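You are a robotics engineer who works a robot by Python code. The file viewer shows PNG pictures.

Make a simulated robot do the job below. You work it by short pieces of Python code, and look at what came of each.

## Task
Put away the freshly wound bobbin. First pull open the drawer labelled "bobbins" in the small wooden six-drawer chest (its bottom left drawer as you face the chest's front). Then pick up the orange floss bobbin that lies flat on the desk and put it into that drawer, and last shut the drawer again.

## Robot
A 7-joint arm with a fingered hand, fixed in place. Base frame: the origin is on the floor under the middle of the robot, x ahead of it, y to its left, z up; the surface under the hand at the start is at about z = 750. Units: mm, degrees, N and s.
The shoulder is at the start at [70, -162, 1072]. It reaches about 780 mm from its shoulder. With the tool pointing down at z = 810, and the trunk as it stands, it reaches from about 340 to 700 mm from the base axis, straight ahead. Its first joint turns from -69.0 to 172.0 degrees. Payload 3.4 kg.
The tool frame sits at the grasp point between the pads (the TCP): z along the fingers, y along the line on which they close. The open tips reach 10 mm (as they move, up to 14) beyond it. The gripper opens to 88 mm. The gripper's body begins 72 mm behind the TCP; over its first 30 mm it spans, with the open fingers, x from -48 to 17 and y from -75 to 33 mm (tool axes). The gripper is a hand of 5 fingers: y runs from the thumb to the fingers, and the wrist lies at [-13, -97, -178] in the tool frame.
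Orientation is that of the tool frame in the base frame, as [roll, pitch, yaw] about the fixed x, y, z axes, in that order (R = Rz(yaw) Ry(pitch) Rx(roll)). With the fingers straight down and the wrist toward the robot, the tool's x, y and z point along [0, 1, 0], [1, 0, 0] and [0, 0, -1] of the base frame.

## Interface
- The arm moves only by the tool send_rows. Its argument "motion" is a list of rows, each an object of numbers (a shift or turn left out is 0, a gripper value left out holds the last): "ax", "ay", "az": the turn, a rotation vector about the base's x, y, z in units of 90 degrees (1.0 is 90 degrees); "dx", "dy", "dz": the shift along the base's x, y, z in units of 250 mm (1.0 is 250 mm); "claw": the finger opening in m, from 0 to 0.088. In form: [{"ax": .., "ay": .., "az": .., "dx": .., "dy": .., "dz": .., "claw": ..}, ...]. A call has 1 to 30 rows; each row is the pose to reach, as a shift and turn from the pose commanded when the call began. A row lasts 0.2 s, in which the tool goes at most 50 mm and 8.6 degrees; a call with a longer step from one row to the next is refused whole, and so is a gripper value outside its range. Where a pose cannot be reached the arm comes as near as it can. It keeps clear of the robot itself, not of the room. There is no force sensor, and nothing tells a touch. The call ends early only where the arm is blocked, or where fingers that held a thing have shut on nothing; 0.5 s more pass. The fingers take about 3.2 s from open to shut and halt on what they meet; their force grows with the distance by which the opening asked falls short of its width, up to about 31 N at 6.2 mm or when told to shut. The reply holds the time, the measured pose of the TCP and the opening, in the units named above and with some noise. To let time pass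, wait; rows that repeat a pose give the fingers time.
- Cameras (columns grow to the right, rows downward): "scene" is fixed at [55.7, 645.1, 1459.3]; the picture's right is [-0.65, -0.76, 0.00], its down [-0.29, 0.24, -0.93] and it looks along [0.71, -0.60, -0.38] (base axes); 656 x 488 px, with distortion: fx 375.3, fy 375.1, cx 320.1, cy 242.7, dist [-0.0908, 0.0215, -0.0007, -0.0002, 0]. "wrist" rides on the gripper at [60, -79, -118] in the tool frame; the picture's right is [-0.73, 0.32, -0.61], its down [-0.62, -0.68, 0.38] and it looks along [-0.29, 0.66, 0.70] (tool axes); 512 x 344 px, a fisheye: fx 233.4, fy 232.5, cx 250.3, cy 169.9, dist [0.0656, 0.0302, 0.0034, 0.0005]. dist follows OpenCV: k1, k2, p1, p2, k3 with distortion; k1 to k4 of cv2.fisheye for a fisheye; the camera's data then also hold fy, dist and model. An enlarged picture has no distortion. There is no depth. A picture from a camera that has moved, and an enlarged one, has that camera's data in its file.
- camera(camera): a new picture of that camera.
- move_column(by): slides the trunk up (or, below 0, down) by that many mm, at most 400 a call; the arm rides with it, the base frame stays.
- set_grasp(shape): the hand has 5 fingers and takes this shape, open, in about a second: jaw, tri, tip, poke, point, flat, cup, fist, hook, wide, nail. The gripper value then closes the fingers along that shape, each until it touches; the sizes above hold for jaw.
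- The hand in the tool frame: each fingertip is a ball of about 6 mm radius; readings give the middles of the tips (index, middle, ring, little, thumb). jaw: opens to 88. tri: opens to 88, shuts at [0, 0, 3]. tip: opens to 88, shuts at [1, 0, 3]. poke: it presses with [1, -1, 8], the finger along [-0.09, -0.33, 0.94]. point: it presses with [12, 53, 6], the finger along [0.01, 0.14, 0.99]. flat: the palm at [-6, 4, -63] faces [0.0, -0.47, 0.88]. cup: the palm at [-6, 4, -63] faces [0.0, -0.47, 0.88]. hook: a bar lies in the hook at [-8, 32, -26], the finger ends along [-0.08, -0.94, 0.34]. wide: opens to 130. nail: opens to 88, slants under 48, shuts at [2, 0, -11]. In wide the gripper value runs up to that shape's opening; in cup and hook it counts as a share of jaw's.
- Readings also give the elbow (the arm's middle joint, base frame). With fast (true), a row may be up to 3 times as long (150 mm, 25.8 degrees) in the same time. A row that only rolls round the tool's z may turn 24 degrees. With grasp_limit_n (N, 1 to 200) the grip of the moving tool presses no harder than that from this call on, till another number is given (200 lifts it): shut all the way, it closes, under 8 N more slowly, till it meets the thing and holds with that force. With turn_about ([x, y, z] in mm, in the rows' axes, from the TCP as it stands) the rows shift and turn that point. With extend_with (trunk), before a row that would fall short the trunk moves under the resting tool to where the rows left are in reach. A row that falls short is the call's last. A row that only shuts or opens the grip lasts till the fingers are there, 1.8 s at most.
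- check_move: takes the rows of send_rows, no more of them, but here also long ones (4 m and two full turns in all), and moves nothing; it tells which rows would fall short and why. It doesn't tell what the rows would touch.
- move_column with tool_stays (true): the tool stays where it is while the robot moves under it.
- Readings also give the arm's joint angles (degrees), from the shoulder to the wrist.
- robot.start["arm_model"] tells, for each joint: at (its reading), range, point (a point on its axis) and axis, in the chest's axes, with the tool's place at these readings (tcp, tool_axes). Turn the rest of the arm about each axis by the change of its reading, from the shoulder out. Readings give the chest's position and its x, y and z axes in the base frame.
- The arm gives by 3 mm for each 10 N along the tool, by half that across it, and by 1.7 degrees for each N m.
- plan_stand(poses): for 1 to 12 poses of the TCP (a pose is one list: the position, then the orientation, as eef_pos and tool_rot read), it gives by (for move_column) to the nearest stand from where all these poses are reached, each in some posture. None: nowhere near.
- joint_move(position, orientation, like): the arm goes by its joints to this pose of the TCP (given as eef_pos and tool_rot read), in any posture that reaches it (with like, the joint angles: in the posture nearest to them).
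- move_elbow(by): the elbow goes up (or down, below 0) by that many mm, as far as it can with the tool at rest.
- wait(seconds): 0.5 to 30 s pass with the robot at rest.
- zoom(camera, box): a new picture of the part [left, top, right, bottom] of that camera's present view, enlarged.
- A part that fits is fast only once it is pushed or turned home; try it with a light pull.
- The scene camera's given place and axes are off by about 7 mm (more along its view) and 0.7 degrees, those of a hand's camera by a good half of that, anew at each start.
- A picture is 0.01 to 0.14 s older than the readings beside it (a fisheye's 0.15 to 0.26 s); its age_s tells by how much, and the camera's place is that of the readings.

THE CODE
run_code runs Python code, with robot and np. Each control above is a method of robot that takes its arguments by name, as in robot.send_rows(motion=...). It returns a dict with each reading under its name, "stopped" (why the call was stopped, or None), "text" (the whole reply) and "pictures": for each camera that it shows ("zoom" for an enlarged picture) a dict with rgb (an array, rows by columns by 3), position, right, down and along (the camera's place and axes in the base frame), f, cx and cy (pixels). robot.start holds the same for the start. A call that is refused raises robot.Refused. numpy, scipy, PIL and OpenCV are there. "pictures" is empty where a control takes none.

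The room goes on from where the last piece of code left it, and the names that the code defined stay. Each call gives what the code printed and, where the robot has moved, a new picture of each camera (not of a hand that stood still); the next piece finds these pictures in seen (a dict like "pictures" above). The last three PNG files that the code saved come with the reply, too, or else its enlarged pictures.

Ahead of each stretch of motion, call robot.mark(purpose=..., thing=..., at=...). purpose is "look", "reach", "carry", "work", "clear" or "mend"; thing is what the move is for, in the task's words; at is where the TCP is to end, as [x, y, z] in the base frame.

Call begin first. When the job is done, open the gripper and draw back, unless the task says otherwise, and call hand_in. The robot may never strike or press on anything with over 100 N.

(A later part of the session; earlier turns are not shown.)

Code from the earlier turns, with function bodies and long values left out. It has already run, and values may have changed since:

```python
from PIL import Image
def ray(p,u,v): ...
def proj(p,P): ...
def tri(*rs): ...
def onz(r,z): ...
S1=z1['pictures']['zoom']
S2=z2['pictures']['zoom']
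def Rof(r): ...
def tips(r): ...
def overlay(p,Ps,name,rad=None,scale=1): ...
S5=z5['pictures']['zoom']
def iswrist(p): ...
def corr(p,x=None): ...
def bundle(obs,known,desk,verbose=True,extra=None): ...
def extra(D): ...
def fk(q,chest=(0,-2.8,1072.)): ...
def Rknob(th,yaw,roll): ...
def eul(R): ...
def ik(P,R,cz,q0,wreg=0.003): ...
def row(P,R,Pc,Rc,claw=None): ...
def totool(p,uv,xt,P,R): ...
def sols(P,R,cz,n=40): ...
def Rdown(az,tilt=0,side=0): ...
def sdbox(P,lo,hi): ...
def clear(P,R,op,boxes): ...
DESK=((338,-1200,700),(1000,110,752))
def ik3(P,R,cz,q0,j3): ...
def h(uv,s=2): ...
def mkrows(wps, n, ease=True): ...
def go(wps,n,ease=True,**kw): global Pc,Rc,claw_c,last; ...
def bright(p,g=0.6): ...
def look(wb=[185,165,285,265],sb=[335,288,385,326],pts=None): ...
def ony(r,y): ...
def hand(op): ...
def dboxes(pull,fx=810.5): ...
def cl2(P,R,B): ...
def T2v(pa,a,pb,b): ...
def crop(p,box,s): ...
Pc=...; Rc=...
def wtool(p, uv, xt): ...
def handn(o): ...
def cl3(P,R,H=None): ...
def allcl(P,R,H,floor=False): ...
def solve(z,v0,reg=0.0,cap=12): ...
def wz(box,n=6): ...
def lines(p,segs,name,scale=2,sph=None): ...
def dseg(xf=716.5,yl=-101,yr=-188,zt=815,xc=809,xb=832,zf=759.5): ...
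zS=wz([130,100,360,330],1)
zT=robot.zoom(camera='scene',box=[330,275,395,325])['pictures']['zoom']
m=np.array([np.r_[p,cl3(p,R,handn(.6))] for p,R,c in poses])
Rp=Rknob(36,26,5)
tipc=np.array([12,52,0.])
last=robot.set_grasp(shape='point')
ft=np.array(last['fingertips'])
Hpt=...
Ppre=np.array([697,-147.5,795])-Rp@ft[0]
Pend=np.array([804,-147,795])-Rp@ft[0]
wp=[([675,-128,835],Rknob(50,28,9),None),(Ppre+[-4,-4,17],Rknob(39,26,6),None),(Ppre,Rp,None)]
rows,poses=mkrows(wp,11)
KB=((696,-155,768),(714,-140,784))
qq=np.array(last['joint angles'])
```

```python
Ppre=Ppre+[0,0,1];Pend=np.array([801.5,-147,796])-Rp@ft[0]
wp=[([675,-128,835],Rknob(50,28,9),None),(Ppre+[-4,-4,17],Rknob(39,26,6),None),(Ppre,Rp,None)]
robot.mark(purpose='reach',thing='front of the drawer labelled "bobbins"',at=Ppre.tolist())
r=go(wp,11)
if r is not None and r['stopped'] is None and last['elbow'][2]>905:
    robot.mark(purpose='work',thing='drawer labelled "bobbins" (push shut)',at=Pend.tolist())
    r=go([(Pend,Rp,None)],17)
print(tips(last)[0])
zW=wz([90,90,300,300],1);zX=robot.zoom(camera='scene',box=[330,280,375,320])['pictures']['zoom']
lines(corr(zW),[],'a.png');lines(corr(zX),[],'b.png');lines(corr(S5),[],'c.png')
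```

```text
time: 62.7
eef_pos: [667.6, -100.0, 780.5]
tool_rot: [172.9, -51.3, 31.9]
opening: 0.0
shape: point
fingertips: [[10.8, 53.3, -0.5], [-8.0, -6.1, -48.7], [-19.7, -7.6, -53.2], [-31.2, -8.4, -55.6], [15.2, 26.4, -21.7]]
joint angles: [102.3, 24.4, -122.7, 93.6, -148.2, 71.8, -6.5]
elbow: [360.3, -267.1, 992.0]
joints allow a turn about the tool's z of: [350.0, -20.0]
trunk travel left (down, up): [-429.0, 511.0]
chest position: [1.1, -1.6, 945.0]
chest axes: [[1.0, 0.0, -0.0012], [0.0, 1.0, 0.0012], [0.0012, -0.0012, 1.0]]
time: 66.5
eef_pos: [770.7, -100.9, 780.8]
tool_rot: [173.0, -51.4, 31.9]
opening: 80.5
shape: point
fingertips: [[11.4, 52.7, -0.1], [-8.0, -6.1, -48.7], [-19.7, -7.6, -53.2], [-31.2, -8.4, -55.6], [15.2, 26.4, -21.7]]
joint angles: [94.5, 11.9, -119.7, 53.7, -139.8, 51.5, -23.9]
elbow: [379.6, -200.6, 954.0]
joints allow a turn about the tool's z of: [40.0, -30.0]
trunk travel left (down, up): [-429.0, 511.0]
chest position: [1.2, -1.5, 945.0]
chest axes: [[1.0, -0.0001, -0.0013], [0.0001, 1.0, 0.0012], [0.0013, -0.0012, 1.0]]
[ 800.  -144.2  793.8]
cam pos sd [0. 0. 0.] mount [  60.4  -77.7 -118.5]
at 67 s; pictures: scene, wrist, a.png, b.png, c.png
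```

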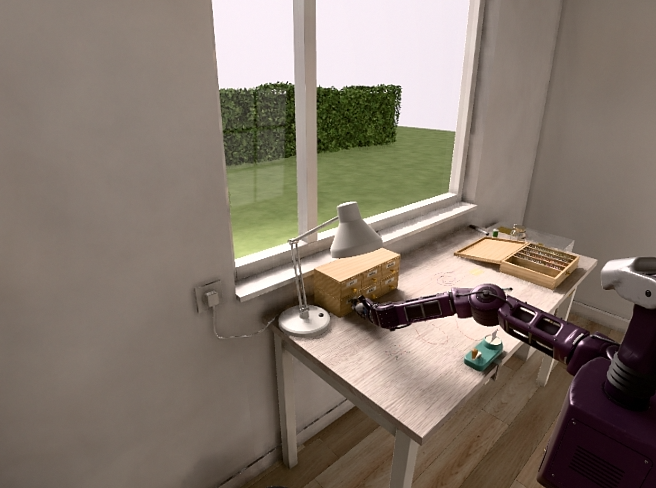

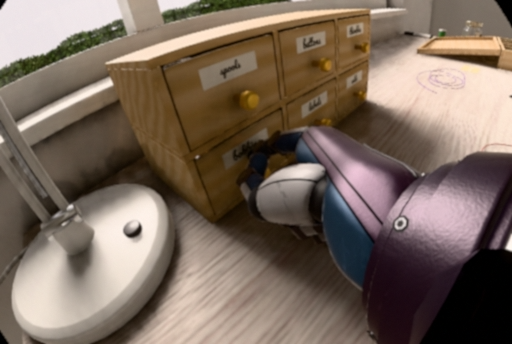

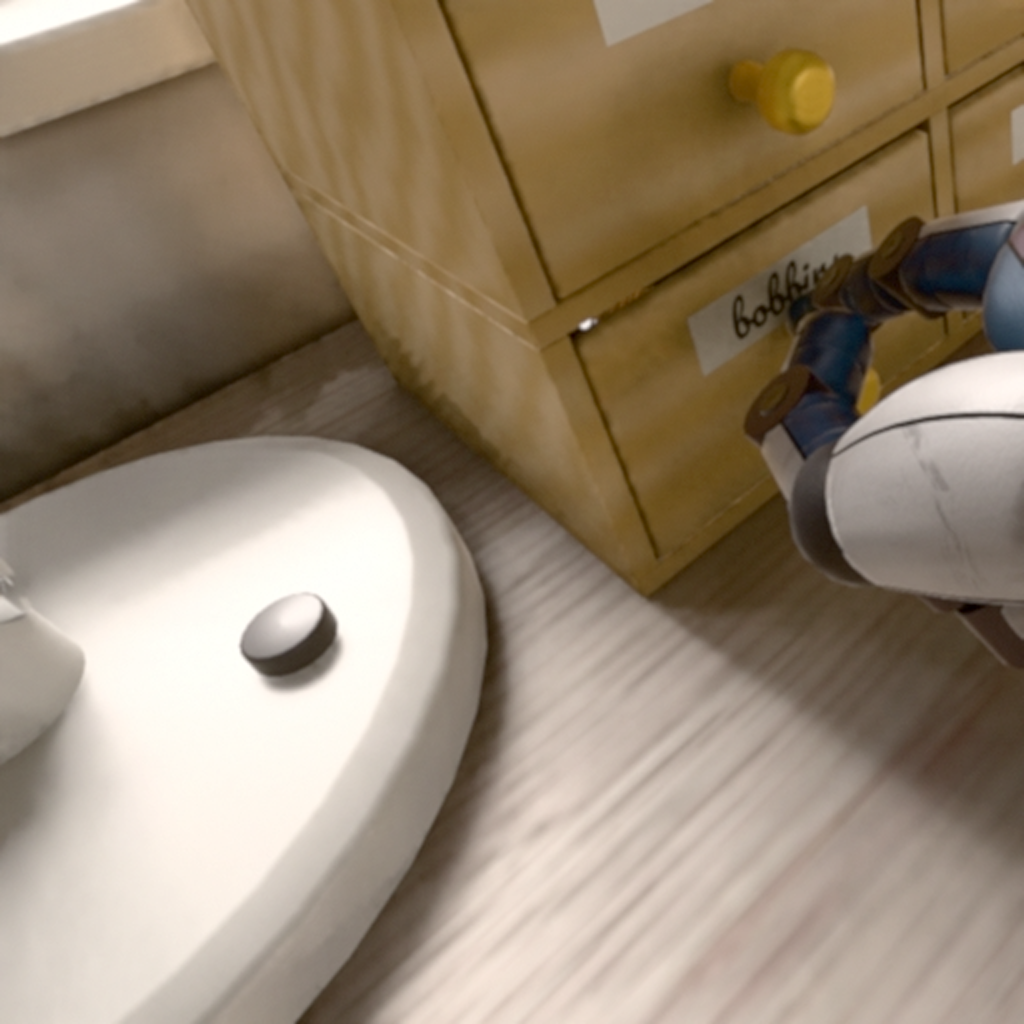

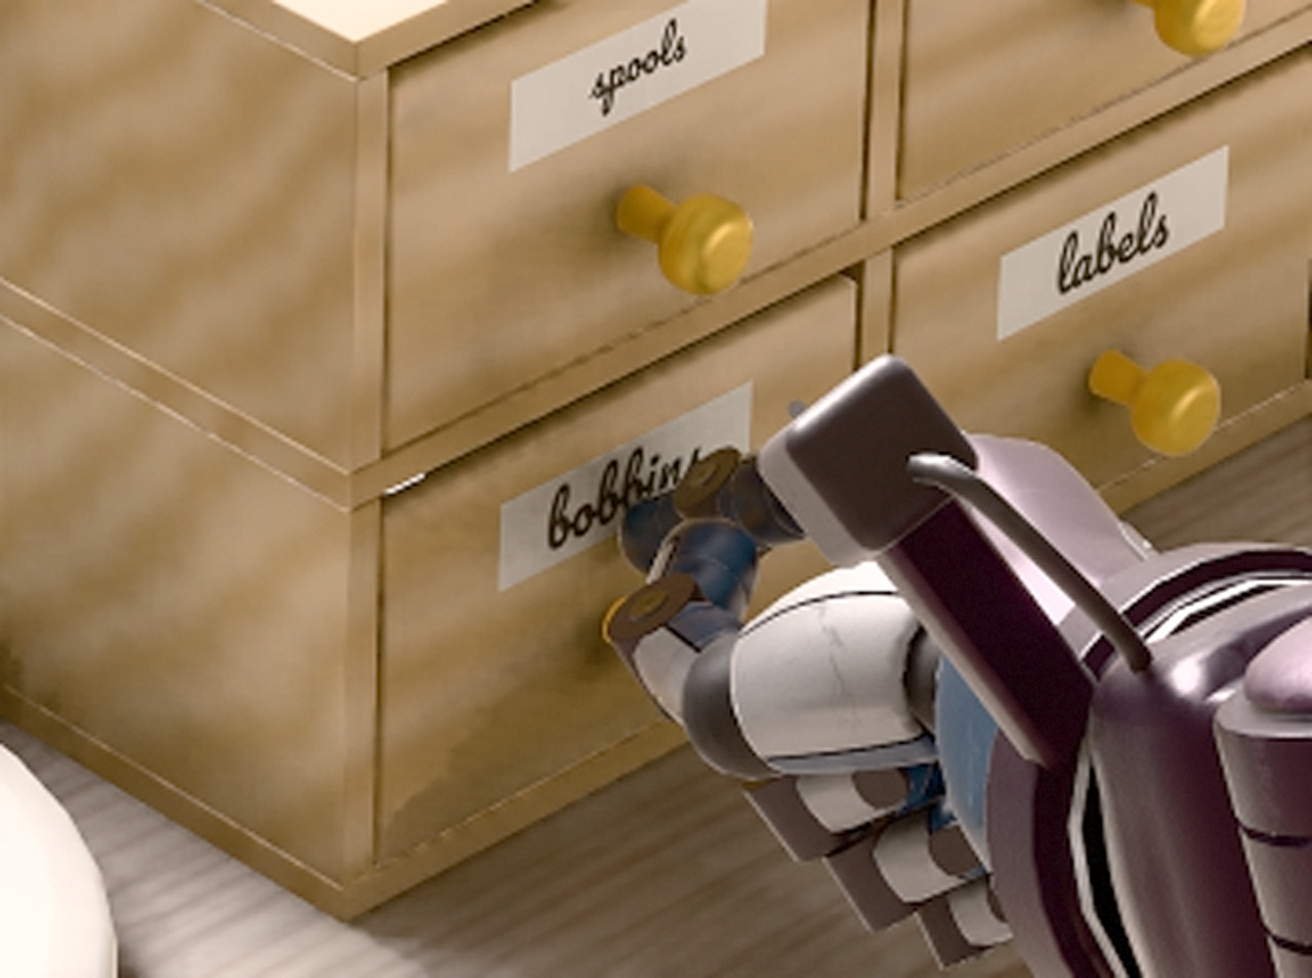

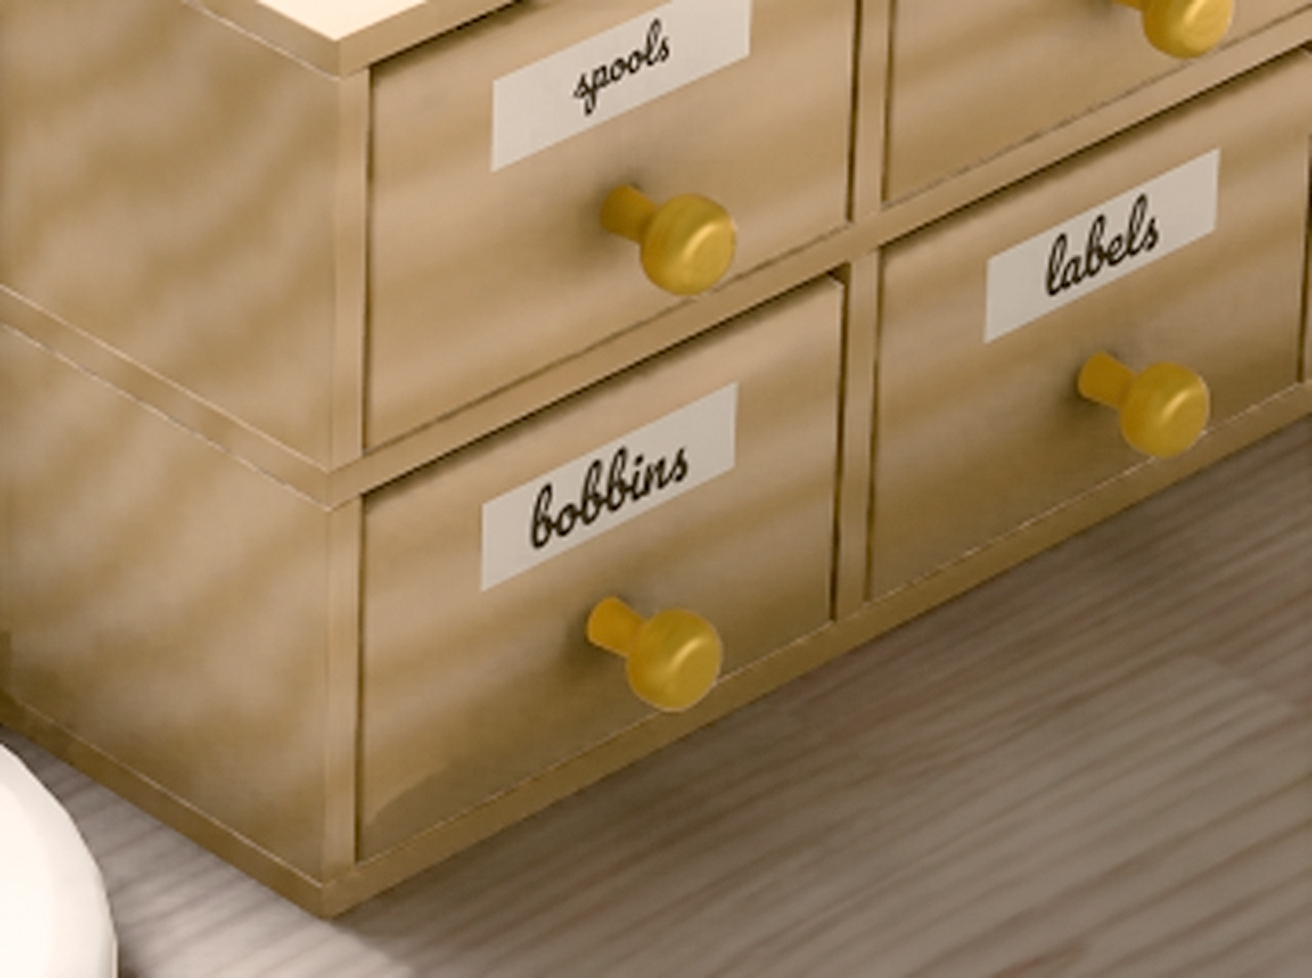

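```python
Pf=np.array([655,-150,865.])
robot.mark(purpose='clear',thing='drawer labelled "bobbins"',at=Pf.tolist())
r=go([(Pc+[-35,0,6],Rp,None),(Pf,Rknob(42,28,5),None)],10)
if r is not None:
    last=robot.set_grasp(shape='jaw');print(last['opening'])
zY=wz([80,90,310,300],1);zZ=robot.zoom(camera='scene',box=[300,235,410,325])['pictures']['zoom'];zZ2=robot.zoom(camera='scene',box=[440,270,550,380])['pictures']['zoom']
lines(corr(zY),[],'a.png')
Image.fromarray(np.hstack([S1['rgb'],zZ['rgb']])).save('b.png');Image.fromarray(np.hstack([S2['rgb'],zZ2['rgb']])).save('c.png')
```

```text
time: 69.0
eef_pos: [655.3, -151.2, 864.3]
tool_rot: [174.2, -45.5, 32.5]
opening: 80.5
shape: point
fingertips: [[12.6, 52.3, -0.2], [-8.0, -6.1, -48.7], [-19.7, -7.6, -53.2], [-31.2, -8.4, -55.6], [15.2, 26.4, -21.7]]
joint angles: [115.7, 33.8, -121.6, 98.3, -133.7, 68.4, -24.7]
elbow: [319.6, -310.1, 1047.2]
joints allow a turn about the tool's z of: [360.0, -30.0]
trunk travel left (down, up): [-429.0, 511.0]
chest position: [1.4, -1.4, 942.1]
chest axes: [[1.0, 0.0, -0.0011], [0.0, 1.0, 0.0015], [0.0011, -0.0015, 1.0]]
83.1
cam pos sd [0. 0. 0.] mount [  58.7  -75.9 -119.4]
at 70 s; pictures: scene, wrist, a.png, b.png, c.png
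```

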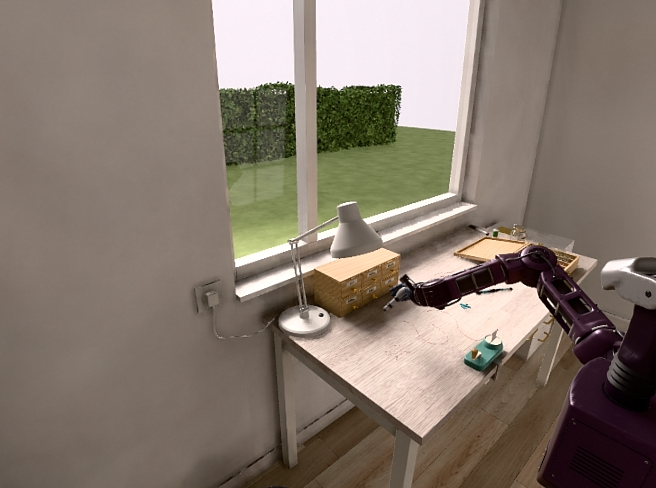

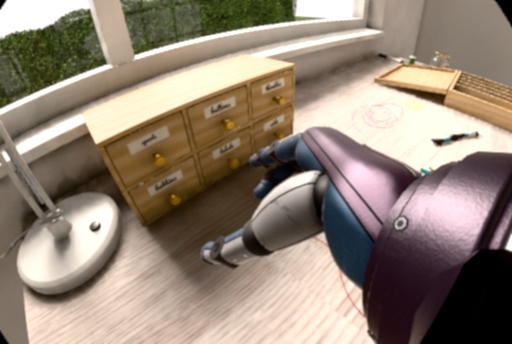

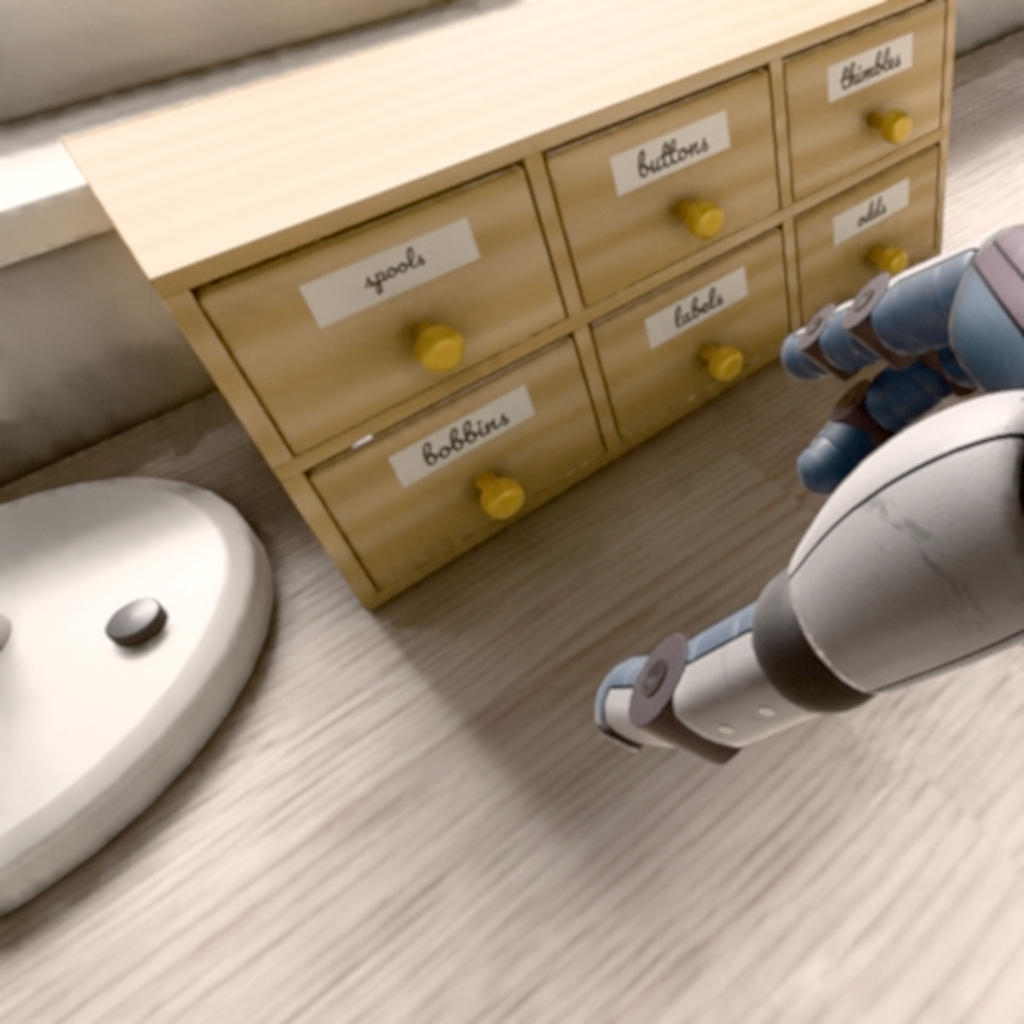

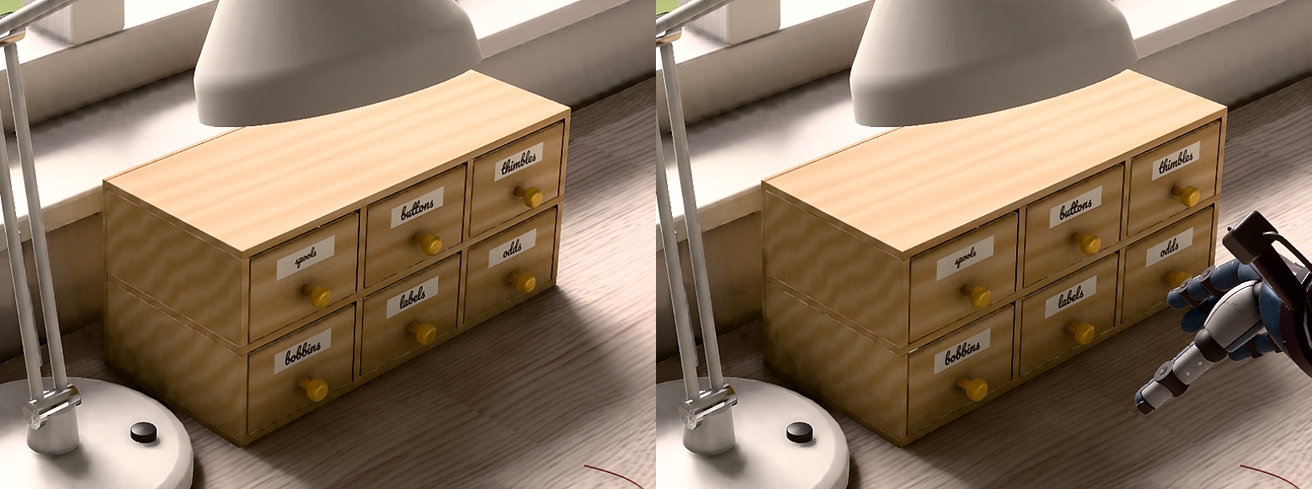

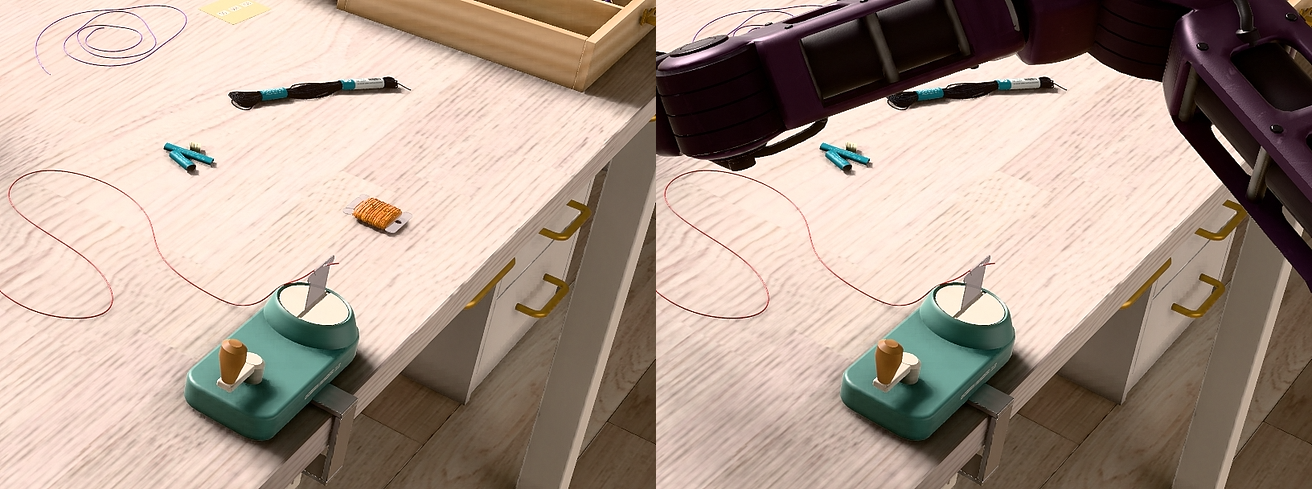

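Request:
hand_in()

```text
Handed in.
```

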